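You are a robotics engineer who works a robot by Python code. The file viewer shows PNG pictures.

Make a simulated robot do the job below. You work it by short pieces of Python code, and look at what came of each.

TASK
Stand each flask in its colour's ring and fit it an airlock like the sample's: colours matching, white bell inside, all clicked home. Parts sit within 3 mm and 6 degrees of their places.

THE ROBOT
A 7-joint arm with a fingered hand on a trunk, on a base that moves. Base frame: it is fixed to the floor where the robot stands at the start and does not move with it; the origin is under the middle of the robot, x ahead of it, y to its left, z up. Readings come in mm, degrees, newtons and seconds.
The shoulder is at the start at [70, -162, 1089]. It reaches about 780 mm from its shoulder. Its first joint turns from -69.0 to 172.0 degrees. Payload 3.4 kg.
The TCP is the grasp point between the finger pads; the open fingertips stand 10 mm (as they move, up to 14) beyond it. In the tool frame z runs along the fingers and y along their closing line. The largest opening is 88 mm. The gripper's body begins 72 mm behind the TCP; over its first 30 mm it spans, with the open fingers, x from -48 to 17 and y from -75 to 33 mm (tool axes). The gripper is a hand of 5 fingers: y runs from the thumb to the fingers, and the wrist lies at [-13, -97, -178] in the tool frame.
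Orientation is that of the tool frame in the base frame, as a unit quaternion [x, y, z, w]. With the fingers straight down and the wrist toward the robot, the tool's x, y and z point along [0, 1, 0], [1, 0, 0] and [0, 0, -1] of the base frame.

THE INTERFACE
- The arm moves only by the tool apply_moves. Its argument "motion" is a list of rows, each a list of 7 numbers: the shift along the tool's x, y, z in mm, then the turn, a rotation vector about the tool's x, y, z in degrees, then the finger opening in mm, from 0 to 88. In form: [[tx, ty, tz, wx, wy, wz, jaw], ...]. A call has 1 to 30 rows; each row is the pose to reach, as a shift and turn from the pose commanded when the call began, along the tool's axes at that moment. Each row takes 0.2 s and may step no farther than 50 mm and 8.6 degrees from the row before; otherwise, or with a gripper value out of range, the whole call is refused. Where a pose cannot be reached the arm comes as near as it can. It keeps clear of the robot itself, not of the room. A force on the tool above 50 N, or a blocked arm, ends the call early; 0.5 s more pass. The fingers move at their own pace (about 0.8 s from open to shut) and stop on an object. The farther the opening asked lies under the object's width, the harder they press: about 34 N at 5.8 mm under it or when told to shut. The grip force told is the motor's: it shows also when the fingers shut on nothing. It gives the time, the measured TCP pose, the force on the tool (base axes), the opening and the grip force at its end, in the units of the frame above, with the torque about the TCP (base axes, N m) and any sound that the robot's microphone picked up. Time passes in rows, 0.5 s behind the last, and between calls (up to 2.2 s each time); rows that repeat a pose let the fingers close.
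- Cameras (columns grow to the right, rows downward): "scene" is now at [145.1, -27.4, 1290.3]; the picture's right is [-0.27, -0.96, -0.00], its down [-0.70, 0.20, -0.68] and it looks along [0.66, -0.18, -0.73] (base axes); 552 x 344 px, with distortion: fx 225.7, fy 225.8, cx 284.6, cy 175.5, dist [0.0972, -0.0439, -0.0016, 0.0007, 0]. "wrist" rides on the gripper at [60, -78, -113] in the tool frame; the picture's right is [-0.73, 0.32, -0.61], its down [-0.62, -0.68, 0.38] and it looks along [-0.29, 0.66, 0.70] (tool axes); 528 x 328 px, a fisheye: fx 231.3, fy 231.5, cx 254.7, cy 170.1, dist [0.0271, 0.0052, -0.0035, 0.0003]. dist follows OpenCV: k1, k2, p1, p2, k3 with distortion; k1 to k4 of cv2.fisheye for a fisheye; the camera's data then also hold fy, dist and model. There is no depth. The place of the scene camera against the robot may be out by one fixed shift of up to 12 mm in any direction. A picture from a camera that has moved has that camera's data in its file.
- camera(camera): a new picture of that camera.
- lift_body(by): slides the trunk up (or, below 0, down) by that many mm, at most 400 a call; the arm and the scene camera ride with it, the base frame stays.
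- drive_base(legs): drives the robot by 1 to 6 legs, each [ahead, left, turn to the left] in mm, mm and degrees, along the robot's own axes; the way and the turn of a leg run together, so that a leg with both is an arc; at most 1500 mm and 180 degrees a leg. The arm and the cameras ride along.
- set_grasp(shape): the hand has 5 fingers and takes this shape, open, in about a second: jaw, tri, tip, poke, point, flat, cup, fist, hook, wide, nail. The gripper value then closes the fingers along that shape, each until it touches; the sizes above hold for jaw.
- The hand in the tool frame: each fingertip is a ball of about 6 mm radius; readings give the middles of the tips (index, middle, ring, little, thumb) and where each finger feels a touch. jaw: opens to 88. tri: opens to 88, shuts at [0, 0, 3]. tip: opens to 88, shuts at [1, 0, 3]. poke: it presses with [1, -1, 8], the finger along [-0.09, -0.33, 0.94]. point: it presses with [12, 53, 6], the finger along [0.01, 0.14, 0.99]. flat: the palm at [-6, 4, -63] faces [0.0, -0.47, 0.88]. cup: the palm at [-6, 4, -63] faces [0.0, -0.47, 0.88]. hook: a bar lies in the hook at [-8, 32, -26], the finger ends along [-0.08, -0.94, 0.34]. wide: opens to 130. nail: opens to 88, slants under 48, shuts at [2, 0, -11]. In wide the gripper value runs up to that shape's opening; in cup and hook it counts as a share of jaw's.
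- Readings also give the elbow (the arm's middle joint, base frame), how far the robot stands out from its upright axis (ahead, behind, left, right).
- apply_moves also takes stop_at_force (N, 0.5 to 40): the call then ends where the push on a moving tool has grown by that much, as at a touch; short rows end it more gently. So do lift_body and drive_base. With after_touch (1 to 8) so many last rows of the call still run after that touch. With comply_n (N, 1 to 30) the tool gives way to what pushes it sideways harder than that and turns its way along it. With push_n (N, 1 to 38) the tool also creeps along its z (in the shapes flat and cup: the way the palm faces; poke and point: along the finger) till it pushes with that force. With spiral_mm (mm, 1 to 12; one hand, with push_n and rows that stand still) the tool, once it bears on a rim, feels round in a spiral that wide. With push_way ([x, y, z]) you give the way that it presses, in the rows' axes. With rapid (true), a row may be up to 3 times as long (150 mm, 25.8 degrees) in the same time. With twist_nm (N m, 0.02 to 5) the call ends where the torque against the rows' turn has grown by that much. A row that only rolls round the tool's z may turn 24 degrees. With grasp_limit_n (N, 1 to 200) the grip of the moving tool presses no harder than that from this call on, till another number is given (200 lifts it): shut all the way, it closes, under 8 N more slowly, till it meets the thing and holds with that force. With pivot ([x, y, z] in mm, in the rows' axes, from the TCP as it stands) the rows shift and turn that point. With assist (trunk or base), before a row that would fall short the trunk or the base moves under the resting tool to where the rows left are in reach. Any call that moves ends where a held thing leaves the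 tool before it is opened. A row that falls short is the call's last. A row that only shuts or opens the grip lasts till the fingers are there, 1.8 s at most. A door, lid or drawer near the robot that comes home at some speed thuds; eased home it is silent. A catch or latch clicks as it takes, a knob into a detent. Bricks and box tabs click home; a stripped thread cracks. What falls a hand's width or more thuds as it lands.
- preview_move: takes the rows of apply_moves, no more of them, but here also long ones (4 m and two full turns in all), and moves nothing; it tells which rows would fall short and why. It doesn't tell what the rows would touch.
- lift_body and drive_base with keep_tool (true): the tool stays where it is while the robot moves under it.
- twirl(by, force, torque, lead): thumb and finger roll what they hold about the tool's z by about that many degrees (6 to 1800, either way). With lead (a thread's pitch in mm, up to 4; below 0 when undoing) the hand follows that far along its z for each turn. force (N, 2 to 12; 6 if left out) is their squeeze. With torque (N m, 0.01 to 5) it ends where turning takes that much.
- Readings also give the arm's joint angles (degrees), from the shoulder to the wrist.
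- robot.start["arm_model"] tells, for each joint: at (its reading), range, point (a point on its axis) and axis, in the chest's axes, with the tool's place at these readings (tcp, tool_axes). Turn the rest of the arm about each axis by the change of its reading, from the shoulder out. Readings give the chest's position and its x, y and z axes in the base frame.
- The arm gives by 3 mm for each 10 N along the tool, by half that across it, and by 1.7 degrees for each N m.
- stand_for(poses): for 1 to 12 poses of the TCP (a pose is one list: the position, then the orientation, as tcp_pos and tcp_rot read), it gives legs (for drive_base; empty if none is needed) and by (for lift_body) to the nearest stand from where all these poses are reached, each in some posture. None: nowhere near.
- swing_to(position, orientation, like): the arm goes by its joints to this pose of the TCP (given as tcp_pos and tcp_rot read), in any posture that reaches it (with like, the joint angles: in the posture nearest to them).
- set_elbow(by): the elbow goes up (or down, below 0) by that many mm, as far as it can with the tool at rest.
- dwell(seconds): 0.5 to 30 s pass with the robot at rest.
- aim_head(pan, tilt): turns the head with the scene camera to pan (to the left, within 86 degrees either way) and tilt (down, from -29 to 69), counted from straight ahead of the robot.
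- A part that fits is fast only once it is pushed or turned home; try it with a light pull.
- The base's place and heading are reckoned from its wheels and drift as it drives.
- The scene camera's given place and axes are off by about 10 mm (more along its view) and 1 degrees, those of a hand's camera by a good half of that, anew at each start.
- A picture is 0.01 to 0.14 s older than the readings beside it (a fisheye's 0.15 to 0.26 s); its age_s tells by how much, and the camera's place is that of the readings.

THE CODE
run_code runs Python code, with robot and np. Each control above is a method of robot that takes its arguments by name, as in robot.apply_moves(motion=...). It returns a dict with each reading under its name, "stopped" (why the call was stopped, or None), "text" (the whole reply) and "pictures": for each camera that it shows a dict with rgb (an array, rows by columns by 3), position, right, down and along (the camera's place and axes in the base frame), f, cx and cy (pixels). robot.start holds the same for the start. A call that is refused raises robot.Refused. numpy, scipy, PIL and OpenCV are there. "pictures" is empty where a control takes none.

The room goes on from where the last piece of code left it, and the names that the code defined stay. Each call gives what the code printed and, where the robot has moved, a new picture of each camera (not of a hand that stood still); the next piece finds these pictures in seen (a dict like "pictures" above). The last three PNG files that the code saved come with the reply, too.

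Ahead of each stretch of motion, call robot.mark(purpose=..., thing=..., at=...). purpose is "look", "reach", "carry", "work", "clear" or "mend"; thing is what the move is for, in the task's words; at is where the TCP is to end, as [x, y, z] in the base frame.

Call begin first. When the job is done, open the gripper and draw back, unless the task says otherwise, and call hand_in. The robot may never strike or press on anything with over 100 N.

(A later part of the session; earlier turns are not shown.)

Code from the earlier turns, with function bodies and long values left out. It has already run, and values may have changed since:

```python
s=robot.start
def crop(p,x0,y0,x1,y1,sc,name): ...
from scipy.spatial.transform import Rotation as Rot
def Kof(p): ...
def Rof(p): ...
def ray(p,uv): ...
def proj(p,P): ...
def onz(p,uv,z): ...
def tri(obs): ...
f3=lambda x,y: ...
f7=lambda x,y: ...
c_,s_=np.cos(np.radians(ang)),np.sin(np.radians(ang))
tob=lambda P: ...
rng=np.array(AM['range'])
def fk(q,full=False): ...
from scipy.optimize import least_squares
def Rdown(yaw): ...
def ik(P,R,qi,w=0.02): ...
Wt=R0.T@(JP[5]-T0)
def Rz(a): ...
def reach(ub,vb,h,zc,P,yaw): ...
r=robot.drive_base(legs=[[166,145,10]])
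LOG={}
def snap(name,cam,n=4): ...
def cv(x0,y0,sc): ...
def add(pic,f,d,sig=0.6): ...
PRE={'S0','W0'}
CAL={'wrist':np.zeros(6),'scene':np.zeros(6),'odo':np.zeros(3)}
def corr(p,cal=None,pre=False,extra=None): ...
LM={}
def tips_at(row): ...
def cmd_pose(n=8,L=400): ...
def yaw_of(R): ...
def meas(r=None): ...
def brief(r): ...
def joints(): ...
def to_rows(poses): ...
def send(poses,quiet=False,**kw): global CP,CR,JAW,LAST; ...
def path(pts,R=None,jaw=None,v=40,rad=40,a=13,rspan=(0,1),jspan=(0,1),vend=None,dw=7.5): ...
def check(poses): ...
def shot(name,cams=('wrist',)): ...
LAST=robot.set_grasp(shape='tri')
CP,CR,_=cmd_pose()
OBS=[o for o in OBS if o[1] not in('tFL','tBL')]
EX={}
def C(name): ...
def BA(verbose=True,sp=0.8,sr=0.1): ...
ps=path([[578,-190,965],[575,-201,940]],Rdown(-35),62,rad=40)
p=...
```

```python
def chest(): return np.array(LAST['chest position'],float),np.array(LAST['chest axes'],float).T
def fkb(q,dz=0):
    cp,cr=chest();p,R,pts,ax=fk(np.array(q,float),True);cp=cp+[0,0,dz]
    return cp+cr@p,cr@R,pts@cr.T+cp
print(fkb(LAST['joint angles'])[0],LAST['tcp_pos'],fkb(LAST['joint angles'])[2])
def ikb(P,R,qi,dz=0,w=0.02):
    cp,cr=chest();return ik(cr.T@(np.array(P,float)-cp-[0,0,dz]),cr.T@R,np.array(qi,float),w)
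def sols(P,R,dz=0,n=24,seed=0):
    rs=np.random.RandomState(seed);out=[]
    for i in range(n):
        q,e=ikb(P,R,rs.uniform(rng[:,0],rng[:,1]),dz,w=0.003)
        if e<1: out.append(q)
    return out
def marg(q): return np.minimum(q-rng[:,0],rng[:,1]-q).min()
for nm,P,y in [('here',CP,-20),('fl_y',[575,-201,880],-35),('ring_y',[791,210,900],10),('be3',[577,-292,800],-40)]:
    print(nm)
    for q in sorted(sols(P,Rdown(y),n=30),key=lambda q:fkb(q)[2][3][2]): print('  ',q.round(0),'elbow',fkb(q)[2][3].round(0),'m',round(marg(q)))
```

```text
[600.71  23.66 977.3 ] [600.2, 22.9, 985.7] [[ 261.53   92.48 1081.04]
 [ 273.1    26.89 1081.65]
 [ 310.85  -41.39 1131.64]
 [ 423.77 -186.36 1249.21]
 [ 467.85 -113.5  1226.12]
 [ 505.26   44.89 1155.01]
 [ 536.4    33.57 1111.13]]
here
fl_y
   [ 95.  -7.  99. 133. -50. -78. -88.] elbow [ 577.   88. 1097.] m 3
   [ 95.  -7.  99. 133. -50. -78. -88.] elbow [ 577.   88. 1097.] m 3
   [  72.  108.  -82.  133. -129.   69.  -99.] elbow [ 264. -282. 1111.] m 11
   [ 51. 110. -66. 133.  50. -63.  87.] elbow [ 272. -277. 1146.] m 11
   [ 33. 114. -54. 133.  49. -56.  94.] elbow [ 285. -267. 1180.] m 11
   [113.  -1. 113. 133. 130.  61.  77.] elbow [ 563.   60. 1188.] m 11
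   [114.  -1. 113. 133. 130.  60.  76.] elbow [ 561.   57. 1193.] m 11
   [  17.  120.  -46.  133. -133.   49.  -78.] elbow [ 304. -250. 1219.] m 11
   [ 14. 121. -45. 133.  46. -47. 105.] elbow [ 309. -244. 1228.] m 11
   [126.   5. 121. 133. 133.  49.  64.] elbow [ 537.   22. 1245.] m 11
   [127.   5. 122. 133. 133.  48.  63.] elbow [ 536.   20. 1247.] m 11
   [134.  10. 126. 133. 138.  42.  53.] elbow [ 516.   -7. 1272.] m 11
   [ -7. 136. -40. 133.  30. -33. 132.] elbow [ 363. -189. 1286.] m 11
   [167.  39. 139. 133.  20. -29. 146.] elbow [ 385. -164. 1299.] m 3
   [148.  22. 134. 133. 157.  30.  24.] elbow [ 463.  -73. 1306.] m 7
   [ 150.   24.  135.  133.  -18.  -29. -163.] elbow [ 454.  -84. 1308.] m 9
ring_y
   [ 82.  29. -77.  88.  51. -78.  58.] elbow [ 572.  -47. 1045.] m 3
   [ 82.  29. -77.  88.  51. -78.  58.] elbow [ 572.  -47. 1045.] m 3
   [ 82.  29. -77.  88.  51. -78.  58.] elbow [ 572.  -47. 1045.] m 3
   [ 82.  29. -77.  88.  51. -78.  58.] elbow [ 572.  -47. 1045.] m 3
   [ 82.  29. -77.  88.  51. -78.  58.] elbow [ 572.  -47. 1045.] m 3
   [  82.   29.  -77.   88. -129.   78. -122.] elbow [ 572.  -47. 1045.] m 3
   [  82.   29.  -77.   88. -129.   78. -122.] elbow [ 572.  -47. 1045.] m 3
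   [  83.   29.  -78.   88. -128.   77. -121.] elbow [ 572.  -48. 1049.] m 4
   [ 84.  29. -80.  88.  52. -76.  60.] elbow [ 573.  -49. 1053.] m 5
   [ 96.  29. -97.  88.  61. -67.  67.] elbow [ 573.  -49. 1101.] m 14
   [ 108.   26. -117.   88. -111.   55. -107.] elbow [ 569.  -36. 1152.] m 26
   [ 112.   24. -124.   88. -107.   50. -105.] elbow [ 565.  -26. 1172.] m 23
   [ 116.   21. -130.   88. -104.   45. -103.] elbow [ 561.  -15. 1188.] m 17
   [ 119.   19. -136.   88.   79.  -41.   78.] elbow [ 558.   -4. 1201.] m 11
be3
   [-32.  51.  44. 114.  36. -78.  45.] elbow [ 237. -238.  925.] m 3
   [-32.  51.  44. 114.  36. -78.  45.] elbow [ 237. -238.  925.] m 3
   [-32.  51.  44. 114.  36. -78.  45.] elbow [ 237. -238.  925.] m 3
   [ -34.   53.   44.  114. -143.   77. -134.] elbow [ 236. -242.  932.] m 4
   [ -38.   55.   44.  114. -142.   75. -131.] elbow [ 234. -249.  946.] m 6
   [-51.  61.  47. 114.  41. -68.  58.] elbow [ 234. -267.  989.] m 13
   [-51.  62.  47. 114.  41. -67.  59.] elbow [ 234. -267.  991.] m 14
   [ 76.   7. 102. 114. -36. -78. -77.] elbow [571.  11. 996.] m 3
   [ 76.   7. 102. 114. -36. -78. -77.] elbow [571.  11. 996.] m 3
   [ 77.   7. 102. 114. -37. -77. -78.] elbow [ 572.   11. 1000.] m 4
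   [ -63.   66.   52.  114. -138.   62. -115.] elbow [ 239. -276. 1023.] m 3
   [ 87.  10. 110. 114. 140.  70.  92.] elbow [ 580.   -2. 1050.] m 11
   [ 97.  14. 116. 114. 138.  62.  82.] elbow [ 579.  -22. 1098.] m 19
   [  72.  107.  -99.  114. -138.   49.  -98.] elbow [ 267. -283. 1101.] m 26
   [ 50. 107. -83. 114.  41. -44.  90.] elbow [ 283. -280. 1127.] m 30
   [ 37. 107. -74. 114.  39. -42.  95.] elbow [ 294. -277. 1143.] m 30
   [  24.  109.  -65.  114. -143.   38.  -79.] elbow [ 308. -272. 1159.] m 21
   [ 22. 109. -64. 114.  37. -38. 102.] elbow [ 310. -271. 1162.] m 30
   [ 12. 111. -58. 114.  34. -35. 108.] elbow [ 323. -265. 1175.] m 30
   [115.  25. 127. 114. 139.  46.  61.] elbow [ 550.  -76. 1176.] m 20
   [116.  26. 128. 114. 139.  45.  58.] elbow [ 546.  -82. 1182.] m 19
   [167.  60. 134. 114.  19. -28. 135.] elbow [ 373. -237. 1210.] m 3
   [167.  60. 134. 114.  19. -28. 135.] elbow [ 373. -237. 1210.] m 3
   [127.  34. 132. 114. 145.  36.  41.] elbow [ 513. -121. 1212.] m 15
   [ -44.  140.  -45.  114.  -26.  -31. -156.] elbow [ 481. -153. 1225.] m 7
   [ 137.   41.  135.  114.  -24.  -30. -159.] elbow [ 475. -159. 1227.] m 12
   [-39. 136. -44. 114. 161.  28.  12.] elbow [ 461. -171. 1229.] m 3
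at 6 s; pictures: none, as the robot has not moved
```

```python
pz,Rz0,ptz,axz=fk(np.zeros(7),True);print(ptz,axz,pz,Rz0)
Sz=ptz[1];Ez=ptz[3];Wz=ptz[5]
def aik(Pc,Rc,nsw=72):
    """all swivel solutions (q2<90 branch, bend>0) in chest frame"""
    W=Pc+Rc@Wt-Sz;d=np.linalg.norm(W)
    q4s=np.linspace(2,144,143);Ws=Rot.from_rotvec(np.outer(np.radians(q4s),axz[3])).apply(Wz-Ez)+Ez-Sz;ds=np.linalg.norm(Ws,axis=1)
    i0=ds.argmax()
    if d>ds[i0] or d<ds[-1]: return None,None,d
    q4=np.interp(-d,-ds[i0:],q4s[i0:]);R4=Rot.from_rotvec(np.radians(q4)*axz[3]);w0=R4.apply(Wz-Ez)+Ez-Sz
    Ra=Rot.align_vectors([W],[w0])[0]
    Rs=Rot.from_rotvec(np.outer(np.linspace(0,2*np.pi,nsw,endpoint=False),W/d))*Ra
    e=Rs.as_euler('YXZ',degrees=True);q123=e*[np.sign(axz[0][1]),np.sign(axz[1][0]),np.sign(axz[2][2])]
    Rw=(Rs*R4).inv()*Rot.from_matrix(Rc@Rz0.T)
    k=np.argmax(abs(axz[5]));e=Rw.as_euler('Z'+'XY'[k]+'Z',degrees=True)
    q567=e*[np.sign(axz[4][2]),np.sign(axz[5][k]),np.sign(axz[6][2])]
    fl=q567[:,1]<0
    q567[fl]=np.c_[(q567[fl,0]+360)%360-180,-q567[fl,1],(q567[fl,2]+360)%360-180]
    return np.c_[q123,np.full(nsw,q4),q567],Rs.apply(Ez-Sz)+Sz,d
p,R=fk(np.array(LAST['joint angles']));Q,E,d=aik(p,R);i=np.abs(Q-LAST['joint angles']).sum(1).argmin();print(Q[i],LAST['joint angles'])
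tg={'ring_r lo':(704,509,880,(0,60)),'ring_r hi':(704,509,1010,(0,60)),'ring_b':(696,249,880,(-10,45)),'ring_b hi':(696,249,1010,(-10,45)),'fl_y':(609,-33,875,(-60,20)),'fl_y hi':(609,-33,960,(-60,20)),'fl_b':(518,-167,875,(-70,0)),'fl_b hi':(518,-167,960,(-70,0)),'fl_r':(525,-249,875,(-70,0)),'fl_g':(770,-310,875,(-60,0)),'bu_b':(792,-225,797,(-60,0)),'cap_y':(650,-325,780,(-60,20)),'bu_r':(570,-325,797,(-60,20)),'be1':(795,-161,805,(-60,0)),'tu_r':(710,-220,830,(-90,-55)),'bu_y':(569,34,797,(-40,40)),'cap_r':(519,-98,780,(-70,0)),'be3':(635,-119,805,(-90,-50))}
def best(ub,vb,h,zc,t):
    b=(-99,None,None)
    for y in np.linspace(*t[3],5):
        Pc=Rz(h).T@(np.array(t[:3],float)-[ub,vb,zc]);Q,E,d=aik(Pc,Rdown(y-h),48)
        if Q is None: continue
        m=np.minimum(Q-rng[:,0],rng[:,1]-Q);m[:,3]=np.minimum(m[:,3],Q[:,3]-22);m=np.minimum(m.min(1),82-Q[:,1])
        m[(Q[:,0]>125)|(Q[:,2]>70)]=-50
        i=m.argmax()
        if m[i]>b[0]: b=(m[i],y,Q[i])
    return b
cp,cr=chest();print('chest in bench',tob(cp))
for ub,vb,h in [(121,216,26),(145,170,26),(145,190,18),(145,205,10)]:
    for zc in [1100,1150,1200,1250]:
        print((ub,vb,h,zc),' '.join('%s:%d'%(k,best(ub,vb,h,zc,t)[0]) for k,t in tg.items()))
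```

```text
[[  69.6   -94.4    -8.9 ]
 [  69.57 -161.     -8.83]
 [  69.72 -161.03 -101.5 ]
 [  98.35 -161.07 -317.75]
 [  69.89 -161.14 -401.27]
 [  69.98 -161.21 -578.87]
 [  70.02 -161.21 -633.85]] [[ 0. -1.  0.]
 [-1. -0. -0.]
 [ 0. -0. -1.]
 [ 0. -1.  0.]
 [ 0. -0. -1.]
 [ 0. -1.  0.]
 [ 0. -0. -1.]] [  40.43 -148.67 -779.15] [[-0.   0.8 -0.6]
 [ 1.  -0.  -0. ]
 [-0.  -0.6 -0.8]]
[ 152.53   54.55 -142.32  141.93 -105.03   76.82  -70.67] [154.0, 53.3, -144.4, 141.9, -104.9, 75.2, -70.2]
chest in bench [ 121.32  215.97 1090.7 ]
(121, 216, 26, 1100) ring_r lo:34 ring_r hi:25 ring_b:23 ring_b hi:20 fl_y:6 fl_y hi:0 fl_b:-18 fl_b hi:-13 fl_r:-29 fl_g:10 bu_b:16 cap_y:21 bu_r:17 be1:15 tu_r:5 bu_y:10 cap_r:10 be3:1
(121, 216, 26, 1150) ring_r lo:34 ring_r hi:28 ring_b:25 ring_b hi:22 fl_y:14 fl_y hi:4 fl_b:7 fl_b hi:-30 fl_r:2 fl_g:2 bu_b:15 cap_y:21 bu_r:21 be1:19 tu_r:9 bu_y:15 cap_r:12 be3:6
(121, 216, 26, 1200) ring_r lo:34 ring_r hi:32 ring_b:26 ring_b hi:22 fl_y:17 fl_y hi:8 fl_b:12 fl_b hi:-11 fl_r:14 fl_g:-99 bu_b:-99 cap_y:20 bu_r:28 be1:22 tu_r:16 bu_y:17 cap_r:11 be3:9
(121, 216, 26, 1250) ring_r lo:27 ring_r hi:34 ring_b:27 ring_b hi:24 fl_y:17 fl_y hi:15 fl_b:13 fl_b hi:10 fl_r:20 fl_g:-99 bu_b:-99 cap_y:12 bu_r:26 be1:7 tu_r:20 bu_y:22 cap_r:16 be3:13
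(145, 170, 26, 1100) ring_r lo:29 ring_r hi:25 ring_b:27 ring_b hi:22 fl_y:10 fl_y hi:-2 fl_b:-26 fl_b hi:-11 fl_r:-29 fl_g:11 bu_b:15 cap_y:18 bu_r:12 be1:15 tu_r:3 bu_y:7 cap_r:5 be3:0
(145, 170, 26, 1150) ring_r lo:28 ring_r hi:27 ring_b:29 ring_b hi:26 fl_y:13 fl_y hi:5 fl_b:7 fl_b hi:-25 fl_r:4 fl_g:15 bu_b:20 cap_y:23 bu_r:20 be1:21 tu_r:5 bu_y:13 cap_r:11 be3:3
(145, 170, 26, 1200) ring_r lo:26 ring_r hi:29 ring_b:30 ring_b hi:26 fl_y:17 fl_y hi:11 fl_b:11 fl_b hi:-3 fl_r:9 fl_g:17 bu_b:21 cap_y:30 bu_r:25 be1:21 tu_r:11 bu_y:14 cap_r:12 be3:8
(145, 170, 26, 1250) ring_r lo:17 ring_r hi:29 ring_b:27 ring_b hi:28 fl_y:19 fl_y hi:14 fl_b:15 fl_b hi:6 fl_r:14 fl_g:20 bu_b:17 cap_y:22 bu_r:30 be1:26 tu_r:16 bu_y:17 cap_r:16 be3:12
(145, 190, 18, 1100) ring_r lo:21 ring_r hi:19 ring_b:34 ring_b hi:24 fl_y:11 fl_y hi:3 fl_b:-1 fl_b hi:-8 fl_r:-8 fl_g:11 bu_b:18 cap_y:19 bu_r:16 be1:19 tu_r:7 bu_y:9 cap_r:7 be3:3
(145, 190, 18, 1150) ring_r lo:19 ring_r hi:20 ring_b:34 ring_b hi:29 fl_y:13 fl_y hi:9 fl_b:8 fl_b hi:-15 fl_r:9 fl_g:16 bu_b:23 cap_y:23 bu_r:21 be1:23 tu_r:11 bu_y:11 cap_r:14 be3:7
(145, 190, 18, 1200) ring_r lo:17 ring_r hi:21 ring_b:36 ring_b hi:33 fl_y:15 fl_y hi:12 fl_b:13 fl_b hi:5 fl_r:13 fl_g:19 bu_b:22 cap_y:25 bu_r:26 be1:28 tu_r:14 bu_y:11 cap_r:13 be3:9
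(145, 190, 18, 1250) ring_r lo:7 ring_r hi:20 ring_b:31 ring_b hi:34 fl_y:16 fl_y hi:14 fl_b:16 fl_b hi:10 fl_r:14 fl_g:10 bu_b:0 cap_y:24 bu_r:33 be1:25 tu_r:20 bu_y:18 cap_r:15 be3:14
(145, 205, 10, 1100) ring_r lo:10 ring_r hi:8 ring_b:32 ring_b hi:27 fl_y:9 fl_y hi:2 fl_b:8 fl_b hi:-4 fl_r:7 fl_g:19 bu_b:24 cap_y:19 bu_r:18 be1:25 tu_r:11 bu_y:9 cap_r:10 be3:6
(145, 205, 10, 1150) ring_r lo:8 ring_r hi:10 ring_b:33 ring_b hi:28 fl_y:12 fl_y hi:7 fl_b:9 fl_b hi:3 fl_r:13 fl_g:19 bu_b:23 cap_y:24 bu_r:22 be1:29 tu_r:16 bu_y:15 cap_r:16 be3:9
(145, 205, 10, 1200) ring_r lo:5 ring_r hi:10 ring_b:32 ring_b hi:30 fl_y:14 fl_y hi:10 fl_b:16 fl_b hi:8 fl_r:15 fl_g:9 bu_b:8 cap_y:22 bu_r:26 be1:28 tu_r:19 bu_y:13 cap_r:13 be3:15
(145, 205, 10, 1250) ring_r lo:-99 ring_r hi:10 ring_b:33 ring_b hi:33 fl_y:14 fl_y hi:13 fl_b:15 fl_b hi:11 fl_r:16 fl_g:-99 bu_b:-99 cap_y:24 bu_r:31 be1:13 tu_r:24 bu_y:18 cap_r:14 be3:15
at 6 s; pictures: none, as the robot has not moved
```

```python
for q in [(111,257),(250,284),(400,312),(540,338)]: print(tob(onz(C('S2'),q,762)))
robot.mark(purpose='reach',thing='stand and height that reach both the flasks and the rings',at=[600,-60,1125])
LAST=robot.lift_body(by=140);brief(LAST)
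LAST=robot.drive_base(legs=[[6,-42,-6]]);brief(LAST);joints();print(LAST['chest axes'],LAST['stands out'])
CP,CR,_=cmd_pose();print(CP,yaw_of(CR),tob(chest()[0]))
def posts(P,R):
    cp,cr=chest();cp=cp+[0,0,8.6]
    Q,E,d=aik(cr.T@(np.array(P,float)-cp),cr.T@R,72)
    if Q is None: print('out of reach',d);return []
    out=[(q,cp+cr@e) for q,e in zip(Q,E) if marg(q)>0]
    return out
for P,y in [([575,-201,1000],-35),([575,-201,875],-35),([791,210,900],10)]:
    print(P)
    for q,e in posts(P,Rdown(y))[::2]: print(q.round(0),e.round(0),round(marg(q)))
```

```text
[407.67 670.82 762.  ]
[407.27 349.63 762.  ]
[417.79  45.74 762.  ]
[ 422.25 -204.9   762.  ]
t 8.6 stop None | P [ 602.1   22.1 1124.9] err [  2.1   2.1 139.9] yaw -20.0 tilt [0.03 0.16] F [-0.7, 0.2, 0.1] M [0.01, 0.01, -0.04] gap 71.6 grip 0.1
t 10.0 stop None | P [ 597.2  -67.5 1125.8] err [ -2.8 -87.5 140.8] yaw -25.8 tilt [0.26 0.02] F [-0.2, 0.1, 0.1] M [0.01, 0.0, -0.01] gap 71.6 grip 0.1
   q [155.3, 52.3, -143.6, 145.2, -104.3, 76.6, -67.0] elbow [364.8, -264.8, 1401.8] chest [204.7, 118.9, 1231.8] base [165.1, 117.6, 4.0] tips [[7.5, 40.0, 3.4], [-6.8, 40.9, 2.6], [-22.0, -6.3, -46.0], [-30.9, -6.9, -52.0], [-0.4, -42.0, 3.1]]
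[[0.997, 0.0703, -0.0332], [-0.0703, 0.9975, 0.0016], [0.0332, 0.0007, 0.9994]] [472.0, 260.0, 261.0, 471.0]
[ 595.28  -66.96 1124.4 ] -25.88873924412123 [ 163.36  171.33 1231.8 ]
[575, -201, 1000]
[101. -23. 112. 143. 140.  70.  86.] [ 571.   78. 1263.] 0
[109. -19. 120. 143. 141.  64.  78.] [ 570.   60. 1303.] 1
[117. -14. 127. 143. 144.  58.  69.] [ 565.   36. 1340.] 1
[123.  -8. 134. 143. 149.  53.  59.] [ 557.    6. 1373.] 1
[129.  -2. 139. 143. 155.  48.  47.] [ 544.  -27. 1400.] 1
[135.   5. 144. 143. 162.  44.  35.] [ 528.  -63. 1420.] 1
[575, -201, 875]
[ 78. -23. 121. 130. 163.  69.  89.] [ 560.   79. 1145.] 0
[  96.   80. -141.  130. -163.   68.  -62.] [ 377. -333. 1212.] 1
[  37.   84.  -77.  130. -163.   71.  -71.] [ 348. -337. 1181.] 1
[  -5.   78.  -29.  130. -163.   74.  -81.] [ 321. -334. 1149.] 1
[ -16.   70.  -13.  130. -163.   77.  -90.] [ 297. -325. 1115.] 1
[791, 210, 900]
[ 102.   -4. -145.   74. -115.   33.  -79.] [ 588.   25. 1258.] 2
[  98.   -0. -137.   74. -119.   39.  -84.] [ 592.    6. 1243.] 10
[  94.    4. -128.   74. -123.   44.  -89.] [ 594.  -12. 1224.] 19
[  90.    7. -120.   74. -127.   49.  -94.] [ 594.  -26. 1202.] 27
[  84.    9. -111.   74. -131.   54.  -99.] [ 591.  -37. 1179.] 27
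[  79.   11. -101.   74. -136.   59. -104.] [ 586.  -44. 1155.] 22
[  73.   11.  -92.   74. -141.   63. -110.] [ 579.  -48. 1131.] 18
[  68.   11.  -82.   74. -146.   67. -116.] [ 570.  -47. 1107.] 14
[  62.   10.  -73.   74. -152.   71. -122.] [ 559.  -42. 1084.] 10
[  57.    8.  -64.   74. -158.   73. -128.] [ 547.  -34. 1063.] 6
[  52.    5.  -55.   74. -163.   76. -134.] [ 534.  -22. 1044.] 1
at 10 s; pictures: scene, wrist
```

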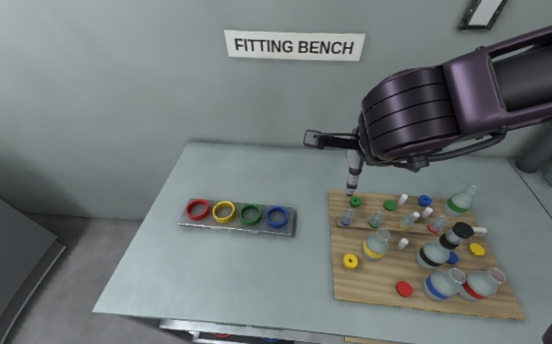

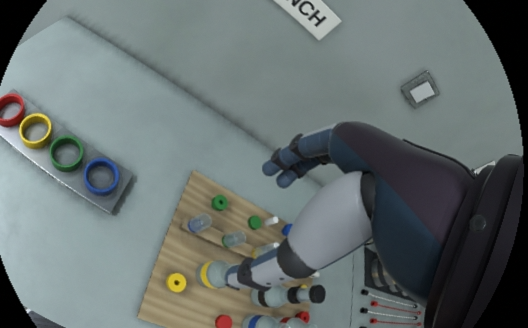

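```python
shot('3',('wrist','scene'))
fromb=lambda P:np.array([P[0]*c_-P[1]*s_,P[0]*s_+P[1]*c_,P[2]])
def fam(P,R,q3=-85):
    cp,cr=chest();cp=cp+[0,0,8.6]
    Q,E,d=aik(cr.T@(np.array(P,float)-cp),cr.T@R,360)
    if Q is None: return None,d
    w=lambda a:(a+180)%360-180
    Q2=Q.copy();Q2[:,0]=w(Q[:,0]+180);Q2[:,1]=180-Q[:,1];Q2[:,2]=w(Q[:,2]+180)
    Q=np.vstack([Q,Q2]);E=np.vstack([E,E]);Q[:,4]=w(Q[:,4]+180);Q[:,5]*=-1;Q[:,6]=w(Q[:,6]+180)
    ok=(Q[:,0]>-60)&(Q[:,0]<150)&(Q[:,1]<147)
    i=np.argmin(abs(Q[:,2]-q3)+1000*~ok);return Q[i],cp+cr@E[i]
for k,t in tg.items():
    for y in [t[3][0],np.mean(t[3][:2]),t[3][1]]:
        q,e=fam(fromb(t[:3]),Rdown(y-16.2))
        print(k,y,'--' if q is None else (q.round(0),round(marg(q)),tob(e).round(0)))
```

```text
ring_r lo 0 --
ring_r lo 30.0 (array([ 70., -11., -85.,  38.,  40., -52.,  53.]), 12, array([ 515.,  220., 1119.]))
ring_r lo 60 (array([ 71.,  -7., -85.,  34.,  69., -40.,   4.]), 16, array([ 527.,  207., 1124.]))
ring_r hi 0 (array([ 85., -17., -85.,  38.,  44., -80.,  78.]), 1, array([ 513.,  251., 1196.]))
ring_r hi 30.0 (array([ 84.,  -4., -85.,  55.,  51., -67.,  55.]), 14, array([ 551.,  198., 1191.]))
ring_r hi 60 (array([ 85.,  -0., -85.,  52.,  72., -54.,  16.]), 23, array([ 562.,  178., 1193.]))
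ring_b -10 (array([ 63.,  32., -85.,  99.,  28., -89., 100.]), -8, array([ 561.,   -3., 1098.]))
ring_b 17.5 (array([ 63.,  40., -85., 103.,  29., -69.,  76.]), 12, array([ 555.,  -45., 1107.]))
ring_b 45 (array([ 63.,  45., -84., 100.,  43., -49.,  42.]), 32, array([ 550.,  -69., 1118.]))
ring_b hi -10 (array([  81.,   35.,  -85.,  109.,   45., -100.,  100.]), -19, array([ 586.,   -9., 1182.]))
ring_b hi 17.5 (array([ 81.,  44., -84., 113.,  47., -80.,  74.]), 1, array([ 575.,  -53., 1186.]))
ring_b hi 45 (array([ 82.,  49., -86., 110.,  59., -60.,  42.]), 21, array([ 566.,  -81., 1194.]))
fl_y -60 (array([ 52.,  71., -85., 125.,  36., -99., 140.]), -18, array([ 475., -187., 1150.]))
fl_y -20.0 (array([ 46.,  83., -85., 130.,  18., -72., 111.]), 9, array([ 432., -224., 1184.]))
fl_y 20 (array([ 35.,  93., -78., 124.,  16., -33.,  77.]), 20, array([ 403., -242., 1220.]))
fl_y hi -60 (array([  66.,   77.,  -83.,  134.,   48., -108.,  136.]), -27, array([ 470., -201., 1188.]))
fl_y hi -20.0 (array([ 65.,  91., -88., 140.,  33., -78., 101.]), 3, array([ 410., -239., 1219.]))
fl_y hi 20 (array([ 61., 102., -86., 133.,  43., -39.,  55.]), 11, array([ 363., -255., 1249.]))
fl_b -70 (array([ 36.,  97., -87., 132.,  30., -80., 150.]), 1, array([ 388., -248., 1236.]))
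fl_b -35.0 (array([ 19., 105., -84., 133.,   1., -58., 140.]), 11, array([ 379., -247., 1278.]))
fl_b 0 (array([ 12., 110., -86., 125., -37., -35., 145.]), 19, array([ 378., -242., 1304.]))
fl_b hi -70 (array([ 50., 109., -84., 142.,  42., -86., 138.]), -5, array([ 340., -257., 1279.]))
fl_b hi -35.0 (array([ 35., 120., -85., 143.,  17., -54., 124.]), 1, array([ 317., -243., 1341.]))
fl_b hi 0 (array([ 20., 126., -85., 134., -31., -24., 141.]), 10, array([ 332., -222., 1381.]))
fl_r -70 (array([ 28., 105., -85., 121.,  29., -60., 146.]), 21, array([ 371., -250., 1275.]))
fl_r -35.0 (array([ 13., 110., -85., 119.,  -9., -40., 151.]), 21, array([ 377., -242., 1305.]))
fl_r 0 (array([  3., 111., -85., 109., -68., -31., 180.]), -8, array([ 389., -236., 1311.]))
fl_g -60 (array([ 59.,  73., -86.,  52.,  58., -49.,  81.]), 32, array([ 478., -190., 1167.]))
fl_g -30.0 (array([ 55.,  78., -86.,  53.,  78., -28.,  41.]), 51, array([ 457., -208., 1176.]))
fl_g 0 (array([ 53.,  73., -85.,  33., 142., -33., -46.]), 22, array([ 470., -194., 1158.]))
bu_b -60 (array([ 54.,  58., -85.,  44.,  50., -49.,  93.]), 32, array([ 511., -134., 1115.]))
bu_b -30.0 (array([ 50.,  65., -84.,  50.,  56., -28.,  65.]), 48, array([ 488., -166., 1125.]))
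bu_b 0 (array([ 49.,  63., -85.,  36., 133., -20., -33.]), 31, array([ 489., -161., 1118.]))
cap_y -60 (array([ 31.,  81., -83.,  69.,  40., -36., 115.]), 45, array([ 427., -223., 1161.]))
cap_y -20.0 (array([ 23.,  83., -84.,  62., -48.,  -4., 172.]), 0, array([ 414., -230., 1167.]))
cap_y 20 (array([  24.,   71.,  -85.,   26., -165.,  -46., -102.]), -1, array([ 429., -203., 1109.]))
bu_r -60 (array([ 27.,  92., -92.,  89.,  22., -37., 139.]), 33, array([ 398., -244., 1212.]))
bu_r -20.0 (array([  14.,   93.,  -89.,   81.,  -54.,  -19., -177.]), -5, array([ 394., -246., 1218.]))
bu_r 20 (array([  12.,   88.,  -90.,   59., -133.,  -39., -130.]), 31, array([ 397., -242., 1187.]))
be1 -60 (array([ 56.,  57., -85.,  56.,  44., -59., 102.]), 22, array([ 516., -130., 1119.]))
be1 -30.0 (array([ 53.,  65., -86.,  63.,  43., -38.,  82.]), 43, array([ 493., -164., 1132.]))
be1 0 (array([ 51.,  67., -85.,  57.,  81., -18.,  20.]), 55, array([ 484., -173., 1135.]))
tu_r -90 (array([ 55.,  69., -85.,  71.,  52., -76., 126.]), 5, array([ 483., -180., 1149.]))
tu_r -72.5 (array([ 51.,  74., -84.,  79.,  45., -67., 118.]), 14, array([ 465., -198., 1159.]))
tu_r -55 (array([ 48.,  79., -84.,  84.,  39., -56., 109.]), 25, array([ 448., -212., 1170.]))
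bu_y -40 (array([ 37.,  59., -85., 122.,  14., -96., 134.]), -15, array([ 471., -154., 1080.]))
bu_y 0.0 (array([ 31.,  71., -85., 125.,  -2., -66., 106.]), 15, array([ 443., -197., 1117.]))
bu_y 40 (array([ 34.,  79., -87., 118.,  -0., -28.,  74.]), 26, array([ 433., -217., 1154.]))
cap_r -70 (array([ 27.,  74., -84., 120.,  23., -89., 158.]), -8, array([ 432., -208., 1126.]))
cap_r -35.0 (array([ 17.,  80., -83., 123.,  -2., -73., 139.]), 8, array([ 410., -228., 1152.]))
cap_r 0 (array([ 15.,  87., -87., 119., -26., -48., 129.]), 25, array([ 401., -240., 1185.]))
be3 -90 (array([ 48.,  68., -85.,  96.,  47., -89., 151.]), -8, array([ 476., -180., 1134.]))
be3 -70.0 (array([ 45.,  73., -86., 103.,  35., -81., 140.]), 0, array([ 461., -196., 1143.]))
be3 -50 (array([ 42.,  77., -87., 108.,  25., -70., 129.]), 11, array([ 445., -211., 1156.]))
at 10 s; pictures: none, as the robot has not moved
```

```python
Pv=fromb([630,0,1020]);Rv=Rdown(0);qv,e=fam(Pv,Rv);print(Pv,qv,e)
qa=np.array(LAST['joint angles'])
HP=np.array([[0,0,0],[7,45,10],[0,-45,10],[60,-78,-113],[-48,33,-72],[-13,-97,-178]],float)
for u in np.linspace(0,1,11):
    p,R,pts=fkb(qa+(qv-qa)*u,8.6);H=HP@R.T+p
    print(round(u,1),tob(p).round(0),'z',R[:,2].round(2),'low',H[:,2].min().round(0),'cam',tob(H[3]).round(0),'elbow',tob(pts[3]).round(0))
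print(tob(LOG['S3']['position']))
```

```text
[ 604.94 -175.92 1020.  ] [ 77.88  96.49 -84.73 135.69  55.5  -57.87  53.92] [ 301.28 -346.62 1232.71]
0.0 [ 591.  102. 1124.] z [ 0. -0. -1.] low 1114.0 cam [ 524.  174. 1237.] elbow [ 469. -137. 1399.]
0.1 [ 532.  157. 1097.] z [-0.2   0.46 -0.86] low 1070.0 cam [ 526.  187. 1244.] elbow [ 484. -146. 1370.]
0.2 [ 488.  210. 1111.] z [-0.23  0.82 -0.52] low 1070.0 cam [ 544.  187. 1248.] elbow [ 493. -156. 1340.]
0.3 [ 477.  250. 1149.] z [-0.04  0.99 -0.12] low 1104.0 cam [ 567.  172. 1239.] elbow [ 495. -168. 1312.]
0.4 [ 502.  270. 1191.] z [0.31 0.94 0.16] low 1150.0 cam [ 586.  148. 1216.] elbow [ 491. -180. 1286.]
0.5 [ 554.  264. 1215.] z [0.68 0.71 0.2 ] low 1185.0 cam [ 591.  122. 1185.] elbow [ 481. -193. 1263.]
0.6 [ 616.  233. 1210.] z [0.92 0.39 0.  ] low 1156.0 cam [ 581.   98. 1156.] elbow [ 467. -206. 1245.]
0.7 [ 664.  183. 1175.] z [ 0.94  0.11 -0.34] low 1137.0 cam [ 563.   79. 1137.] elbow [ 449. -218. 1233.]
0.8 [ 686.  121. 1122.] z [ 0.73 -0.06 -0.68] low 1096.0 cam [ 547.   65. 1130.] elbow [ 429. -230. 1227.]
0.9 [ 673.   58. 1066.] z [ 0.38 -0.09 -0.92] low 1042.0 cam [ 539.   52. 1131.] elbow [ 407. -240. 1226.]
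1.0 [ 630.    0. 1020.] z [ 0.  0. -1.] low 1010.0 cam [ 538.   36. 1133.] elbow [ 386. -249. 1233.]
[ 315.05  198.68 1420.1 ]
at 10 s; pictures: none, as the robot has not moved
```

```python
robot.mark(purpose='reach',thing='yellow flask',at=[575,-201,877])
try:
    LAST=robot.swing_to(position=[float(x) for x in Pv],orientation=[float(x) for x in Rot.from_matrix(Rv).as_quat()],like=[float(x) for x in qv])
    CP,CR,_=cmd_pose();brief(LAST);joints();print(CP,LAST['chest axes'])
    shot('4',('wrist','scene'));crop(LOG['W4'],0,0,528,328,3,'a.png')
except robot.Refused as ex: print('refused',ex)
```

```text
t 14.2 stop None | P [ 606.  -175.9 1020.7] err [ 0.89 -0.25  0.8 ] yaw 0.0 tilt [-0.08  0.08] F [0.4, 0.3, -0.5] M [-0.02, 0.01, 0.0] gap 71.6 grip 0.1
   q [91.2, 96.7, -96.6, 135.8, 56.2, -59.6, 52.6] elbow [257.6, -351.7, 1223.1] chest [204.8, 120.0, 1229.9] base [165.1, 117.5, 4.0] tips [[7.5, 40.0, 3.4], [-6.8, 40.9, 2.6], [-22.0, -6.3, -46.0], [-30.9, -6.9, -52.0], [-0.4, -42.0, 3.1]]
[ 605.11 -175.65 1019.9 ] [[0.997, 0.0704, -0.0326], [-0.0704, 0.9975, 0.001], [0.0326, 0.0013, 0.9995]]
at 14 s; pictures: scene, wrist, a.png
```

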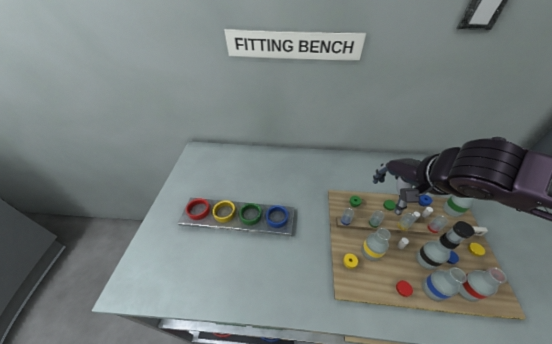

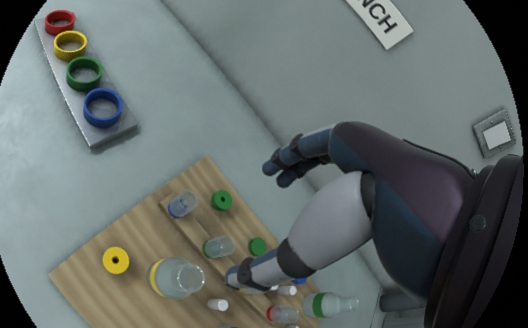

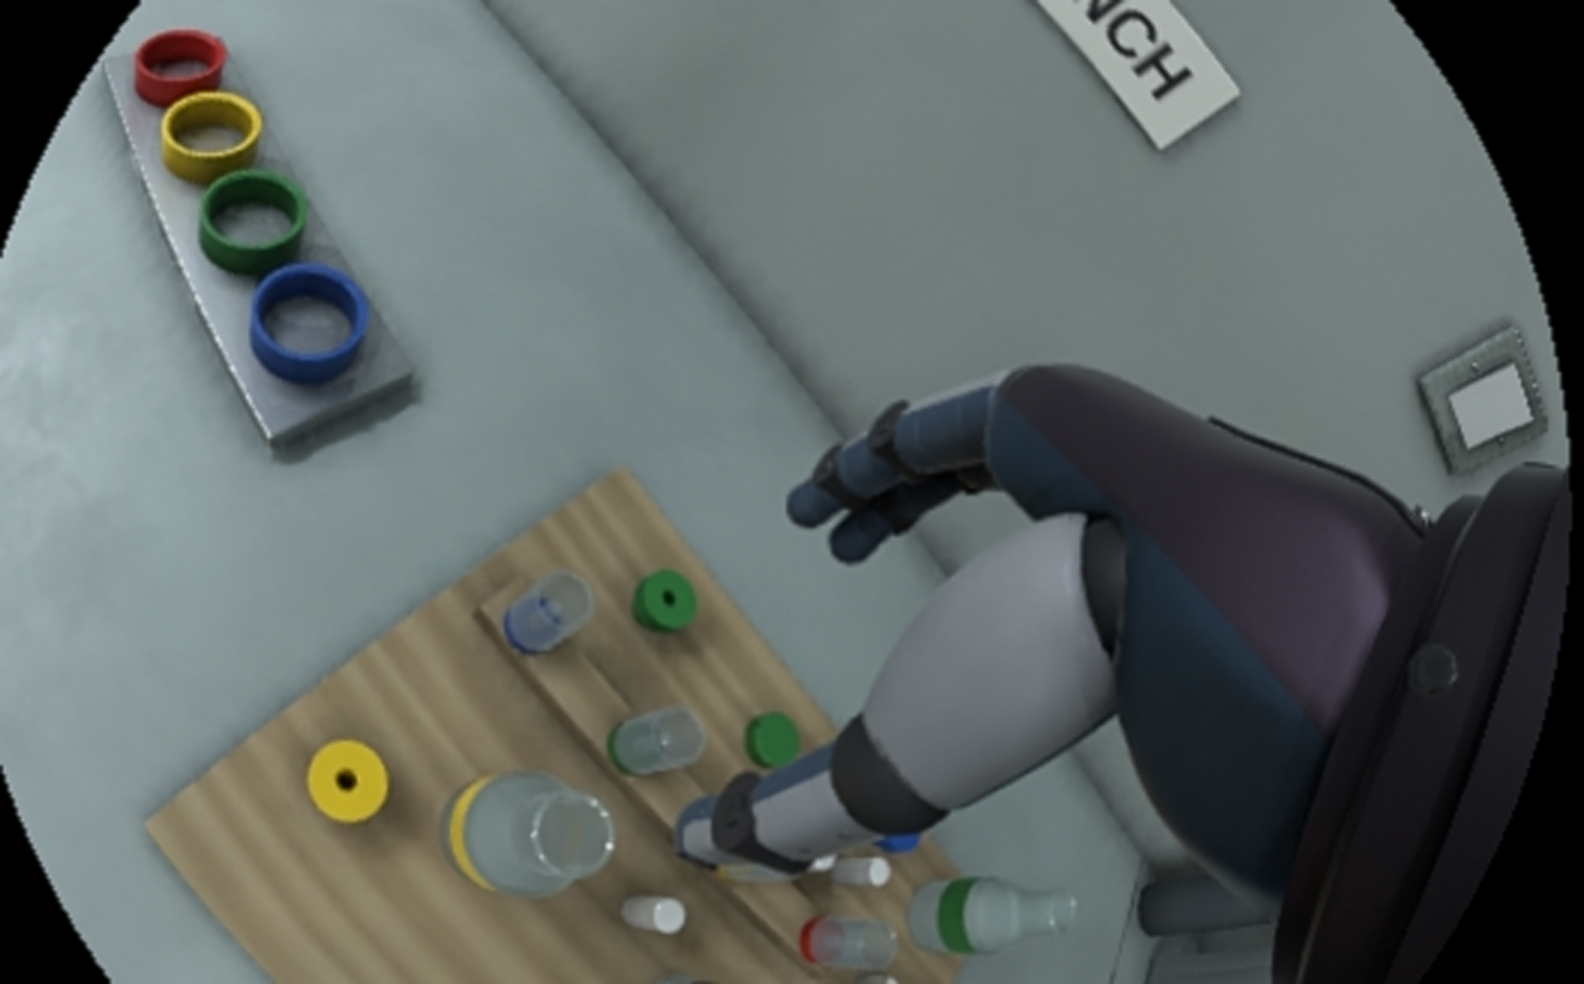

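```python
ps=path([[575,-201,935]],Rdown(-8),62,v=30)
if check(ps):
    send(ps);joints();shot('5',('wrist','scene'))
crop(LOG['W3'],130,160,330,328,7,'a.png')
crop(LOG['W4'],40,145,370,328,5,'b.png')
crop(LOG['W5'],0,0,400,328,4,'c.png')
```

```text
6 rows: every row is in reach
t 16.2 stop None | P [ 575.9 -200.   936.1] err [0.9 1.  1.1] yaw -7.7 tilt [-0.06  0.25] F [0.0, 0.7, 0.5] M [0.0, -0.02, -0.03] gap 61.8 grip 0.1
    {"joints allow a turn about the tool's z of": [30.0, -30.0]}
   q [78.3, 98.2, -106.9, 134.3, 30.8, -49.2, 72.9] elbow [247.8, -348.2, 1222.0] chest [204.7, 120.0, 1229.9] base [165.1, 117.5, 4.0] tips [[7.3, 37.3, 2.9], [-6.6, 36.2, 3.1], [-22.0, -6.3, -46.0], [-31.1, -6.7, -50.8], [-0.4, -38.4, 2.3]]
at 16 s; pictures: scene, wrist, a.png, b.png, c.png
```

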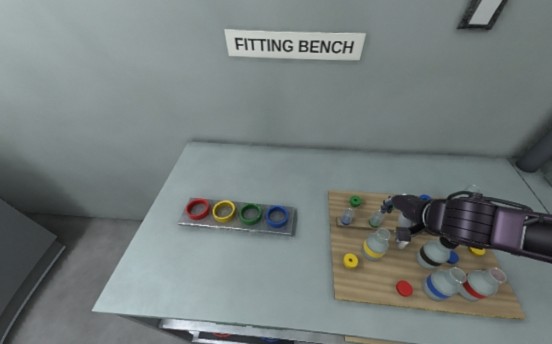

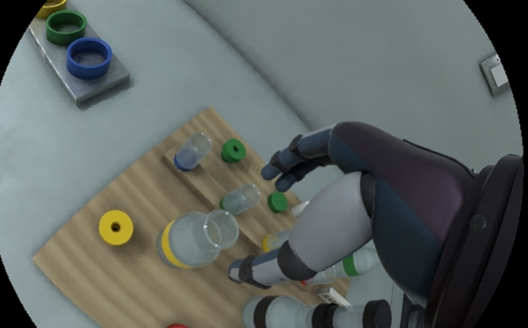

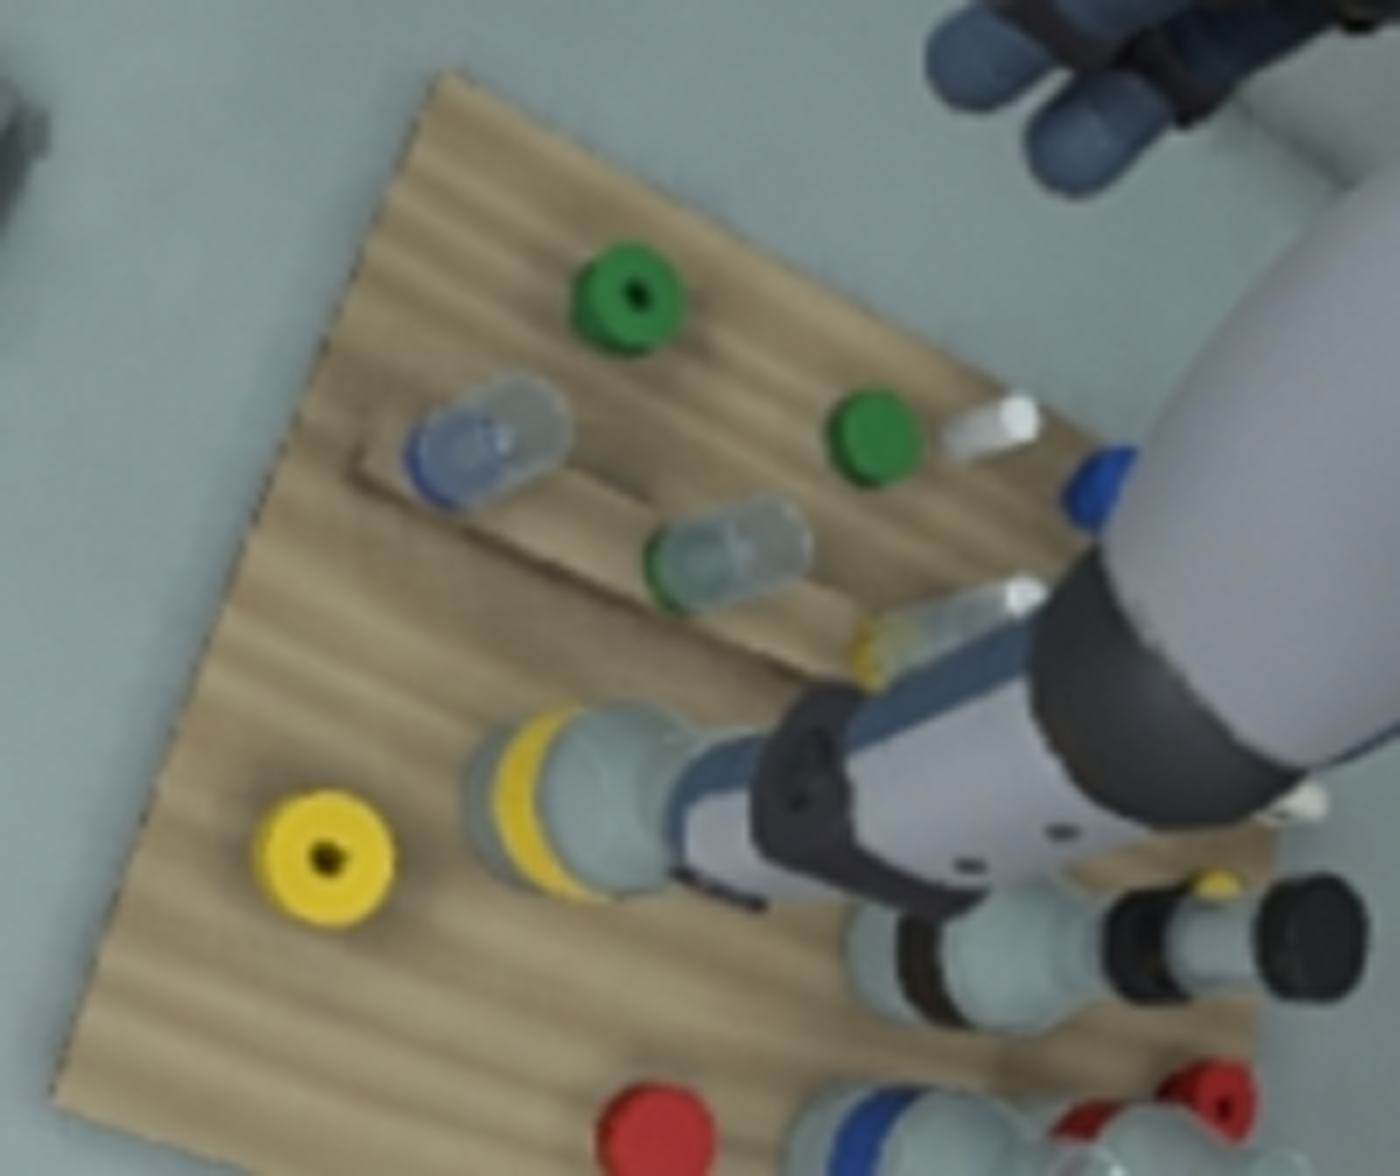

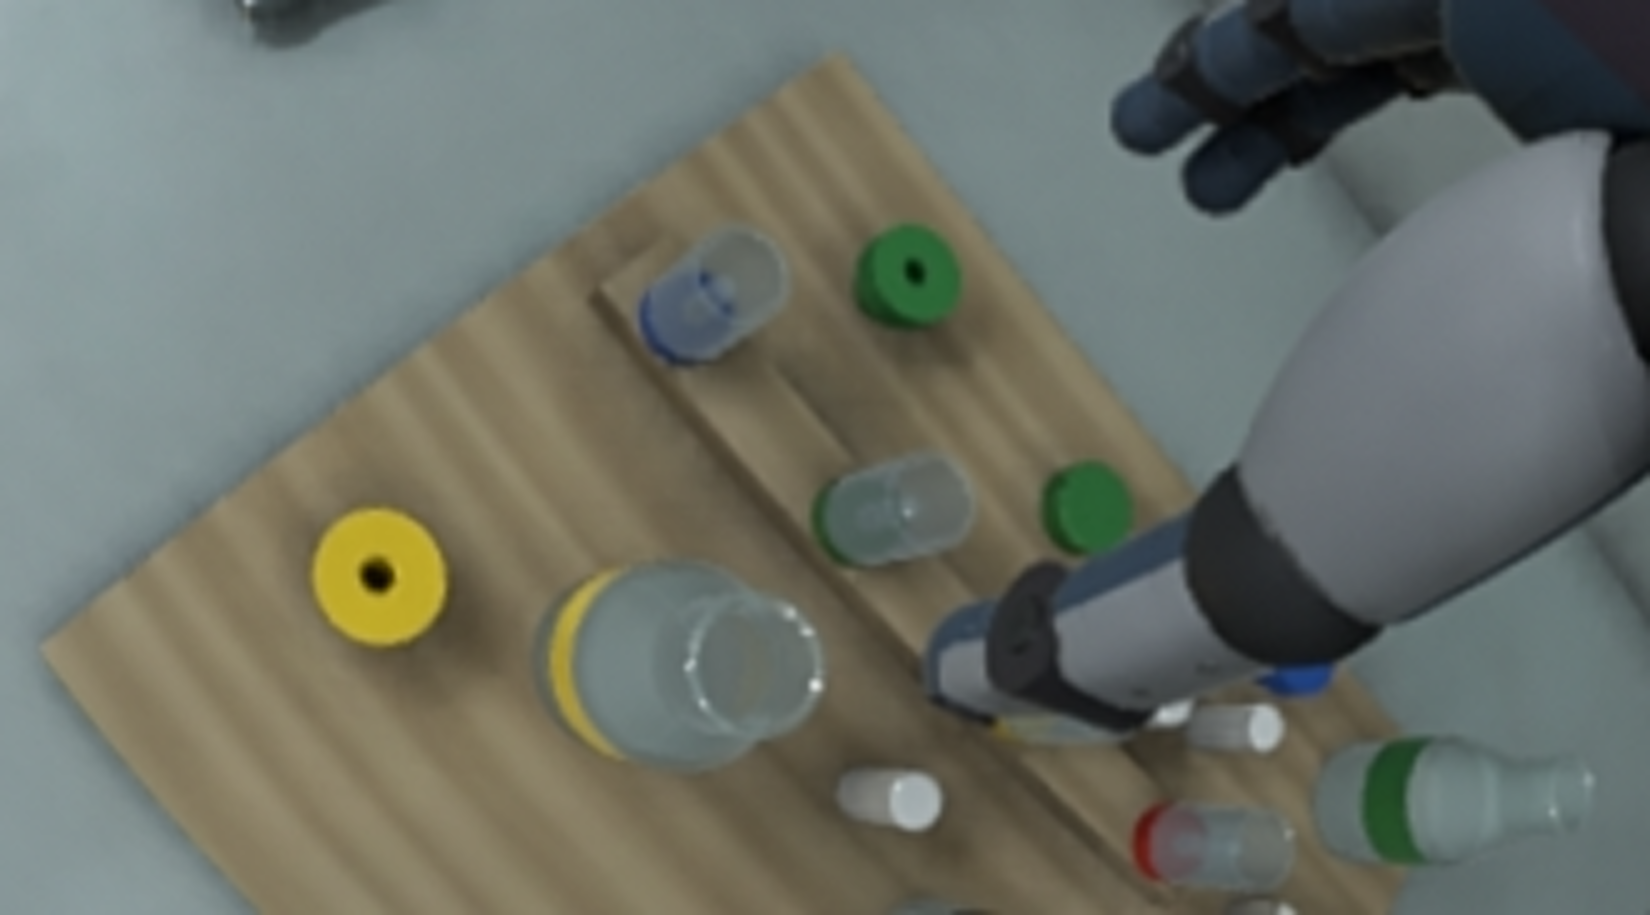

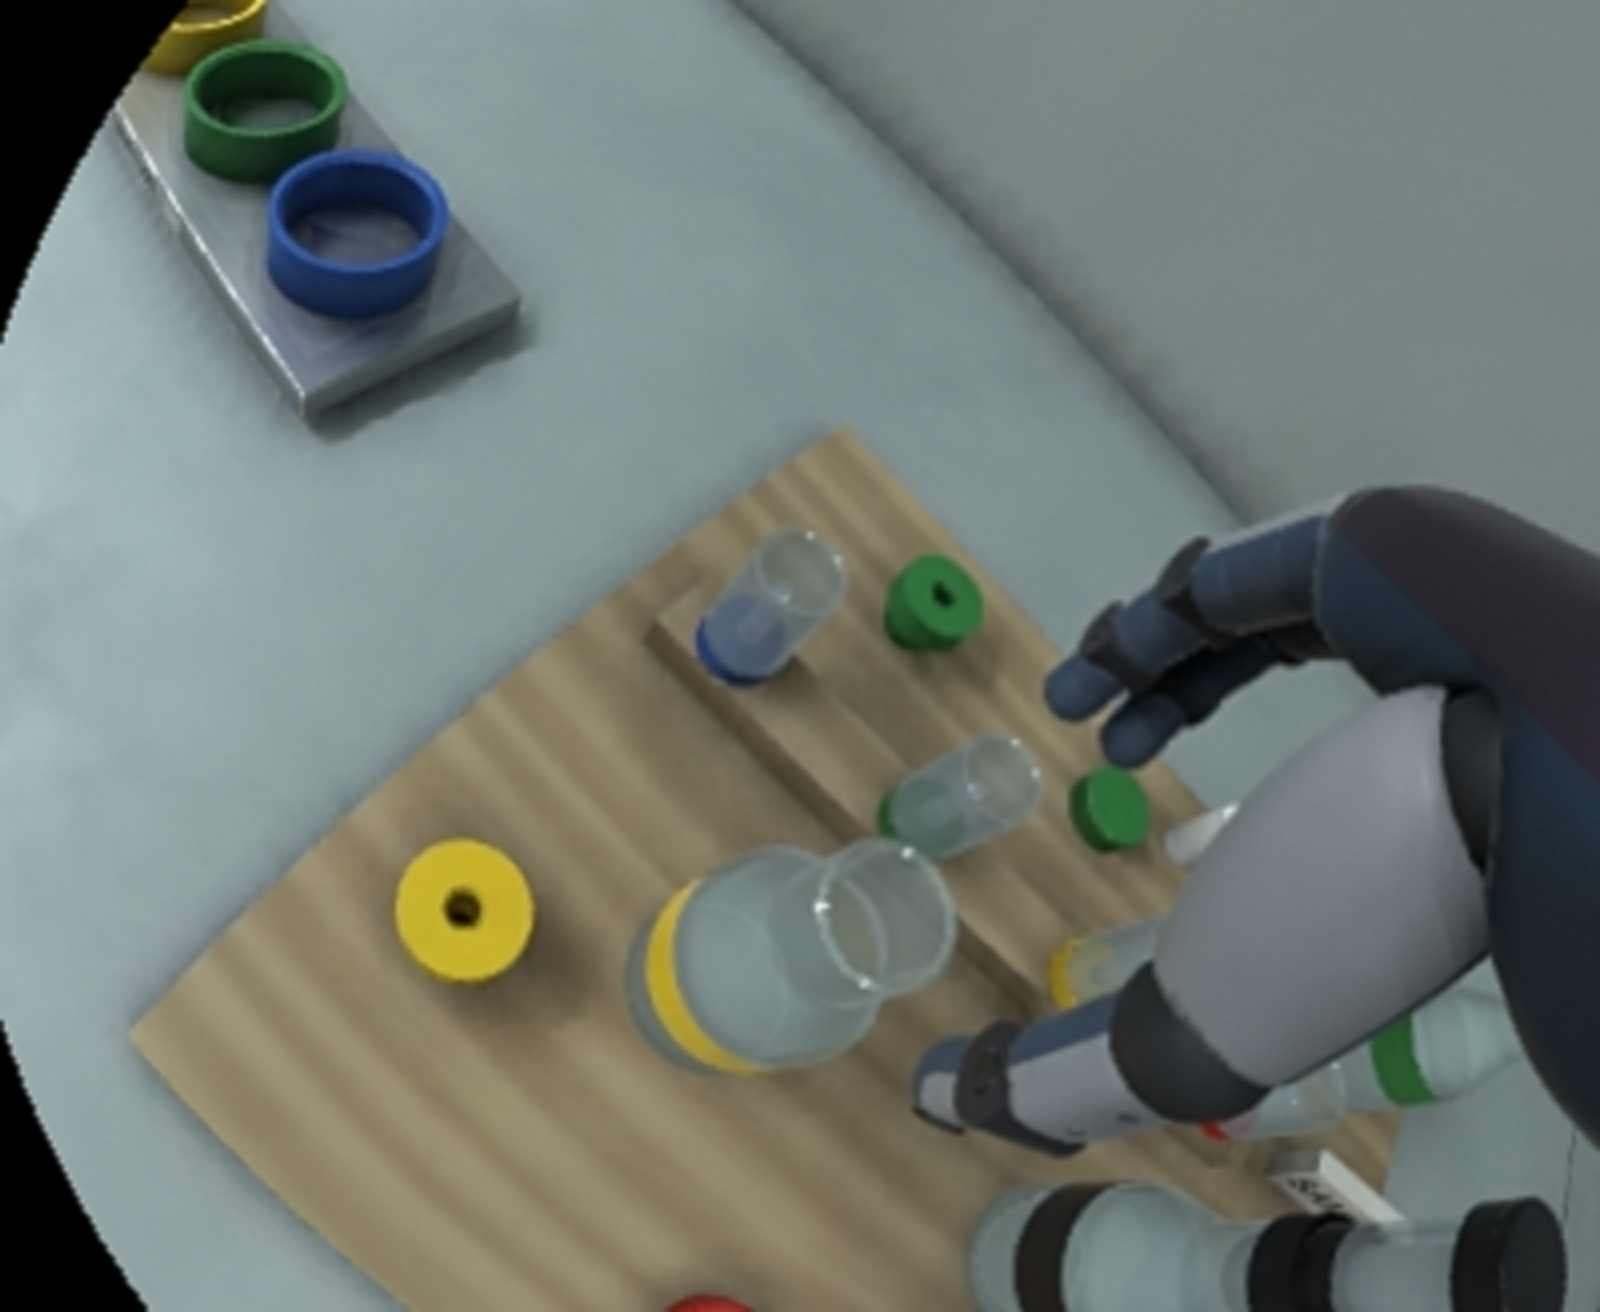

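```python
add('W3',cv(130,160,7),{'bu_y':(328,858),'bu_g':(638,294),'cap_g':(877,436),'be1':(1020,417),'be2':(1023,595),'bFL':(54,1100),'bBL':(441,70),'sample':(1322,938),'bu_r':(1224,1105),'cap_r':(658,1141),'rackFL':(363,468),'tu_b':(530,417),'tu_g':(774,541)},0.5)
add('W4',cv(40,145,5),{'bu_y':(378,575),'bu_g':(914,271),'cap_g':(1092,505),'be3':(916,801),'be4':(1265,728),'bFL':(41,648),'bBL':(836,53),'fl_y':(757,668),'fl_g':(1572,794),'rackFL':(601,291),'tu_b':(741,277),'tu_g':(931,501),'tu_r':(1263,849)},0.5)
add('W5',cv(0,0,4),{'bu_y':(463,907),'bu_g':(942,594),'cap_g':(1116,805),'bFL':(129,1034),'bBL':(843,426),'fl_y':(887,917),'ring_b':(359,211),'ring_g':(266,88),'plFR':(303,398),'plBR':(519,297),'rackFL':(657,621),'tu_b':(801,575),'tu_g':(1003,780),'sample':(1530,1262)},0.5)
add('W4',f3,{'ring_r':(181,57),'ring_y':(212,124),'ring_g':(254,210),'ring_b':(311,313),'plFR':(272,437),'plBR':(412,371)},0.7)
add('S0',f7,{'fl_g':(966,88),'bu_r':(1086,578),'tu_b':(188,283)},0.7)
OBS=[o for o in OBS if not(o[1]=='plBR' and o[0] in('S1','W2'))]
for n in ['W3','W4','W5']:
    p=LOG[n];P,R=p['tcp'];print(n,R.T@(p['position']-P),(Rof(p)@R).ravel().round(4).tolist())
print(CR.T@(p['position']-CP),(Rof(p)@CR).ravel().round(4).tolist())
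crop(LOG['S3'],320,180,530,325,7,'a.png')
crop(LOG['S3'],170,185,310,245,8,'b.png')
crop(LOG['W3'],0,80,150,225,6,'c.png')
```

```text
W3 [  60.82  -76.66 -112.75] [-0.7265, 0.3217, -0.6072, -0.6222, -0.683, 0.3826, -0.2916, 0.6558, 0.6963]
W4 [  60.36  -78.26 -113.7 ] [-0.7254, 0.3226, -0.608, -0.6239, -0.6815, 0.3826, -0.2909, 0.6569, 0.6956]
W5 [  59.    -76.22 -112.93] [-0.7273, 0.3226, -0.6058, -0.6224, -0.6821, 0.384, -0.2893, 0.6563, 0.6969]
[  59.26  -75.58 -114.4 ] [-0.7281, 0.3274, -0.6022, -0.6243, -0.6795, 0.3854, -0.283, 0.6566, 0.6992]
at 16 s; pictures: a.png, b.png, c.png
```

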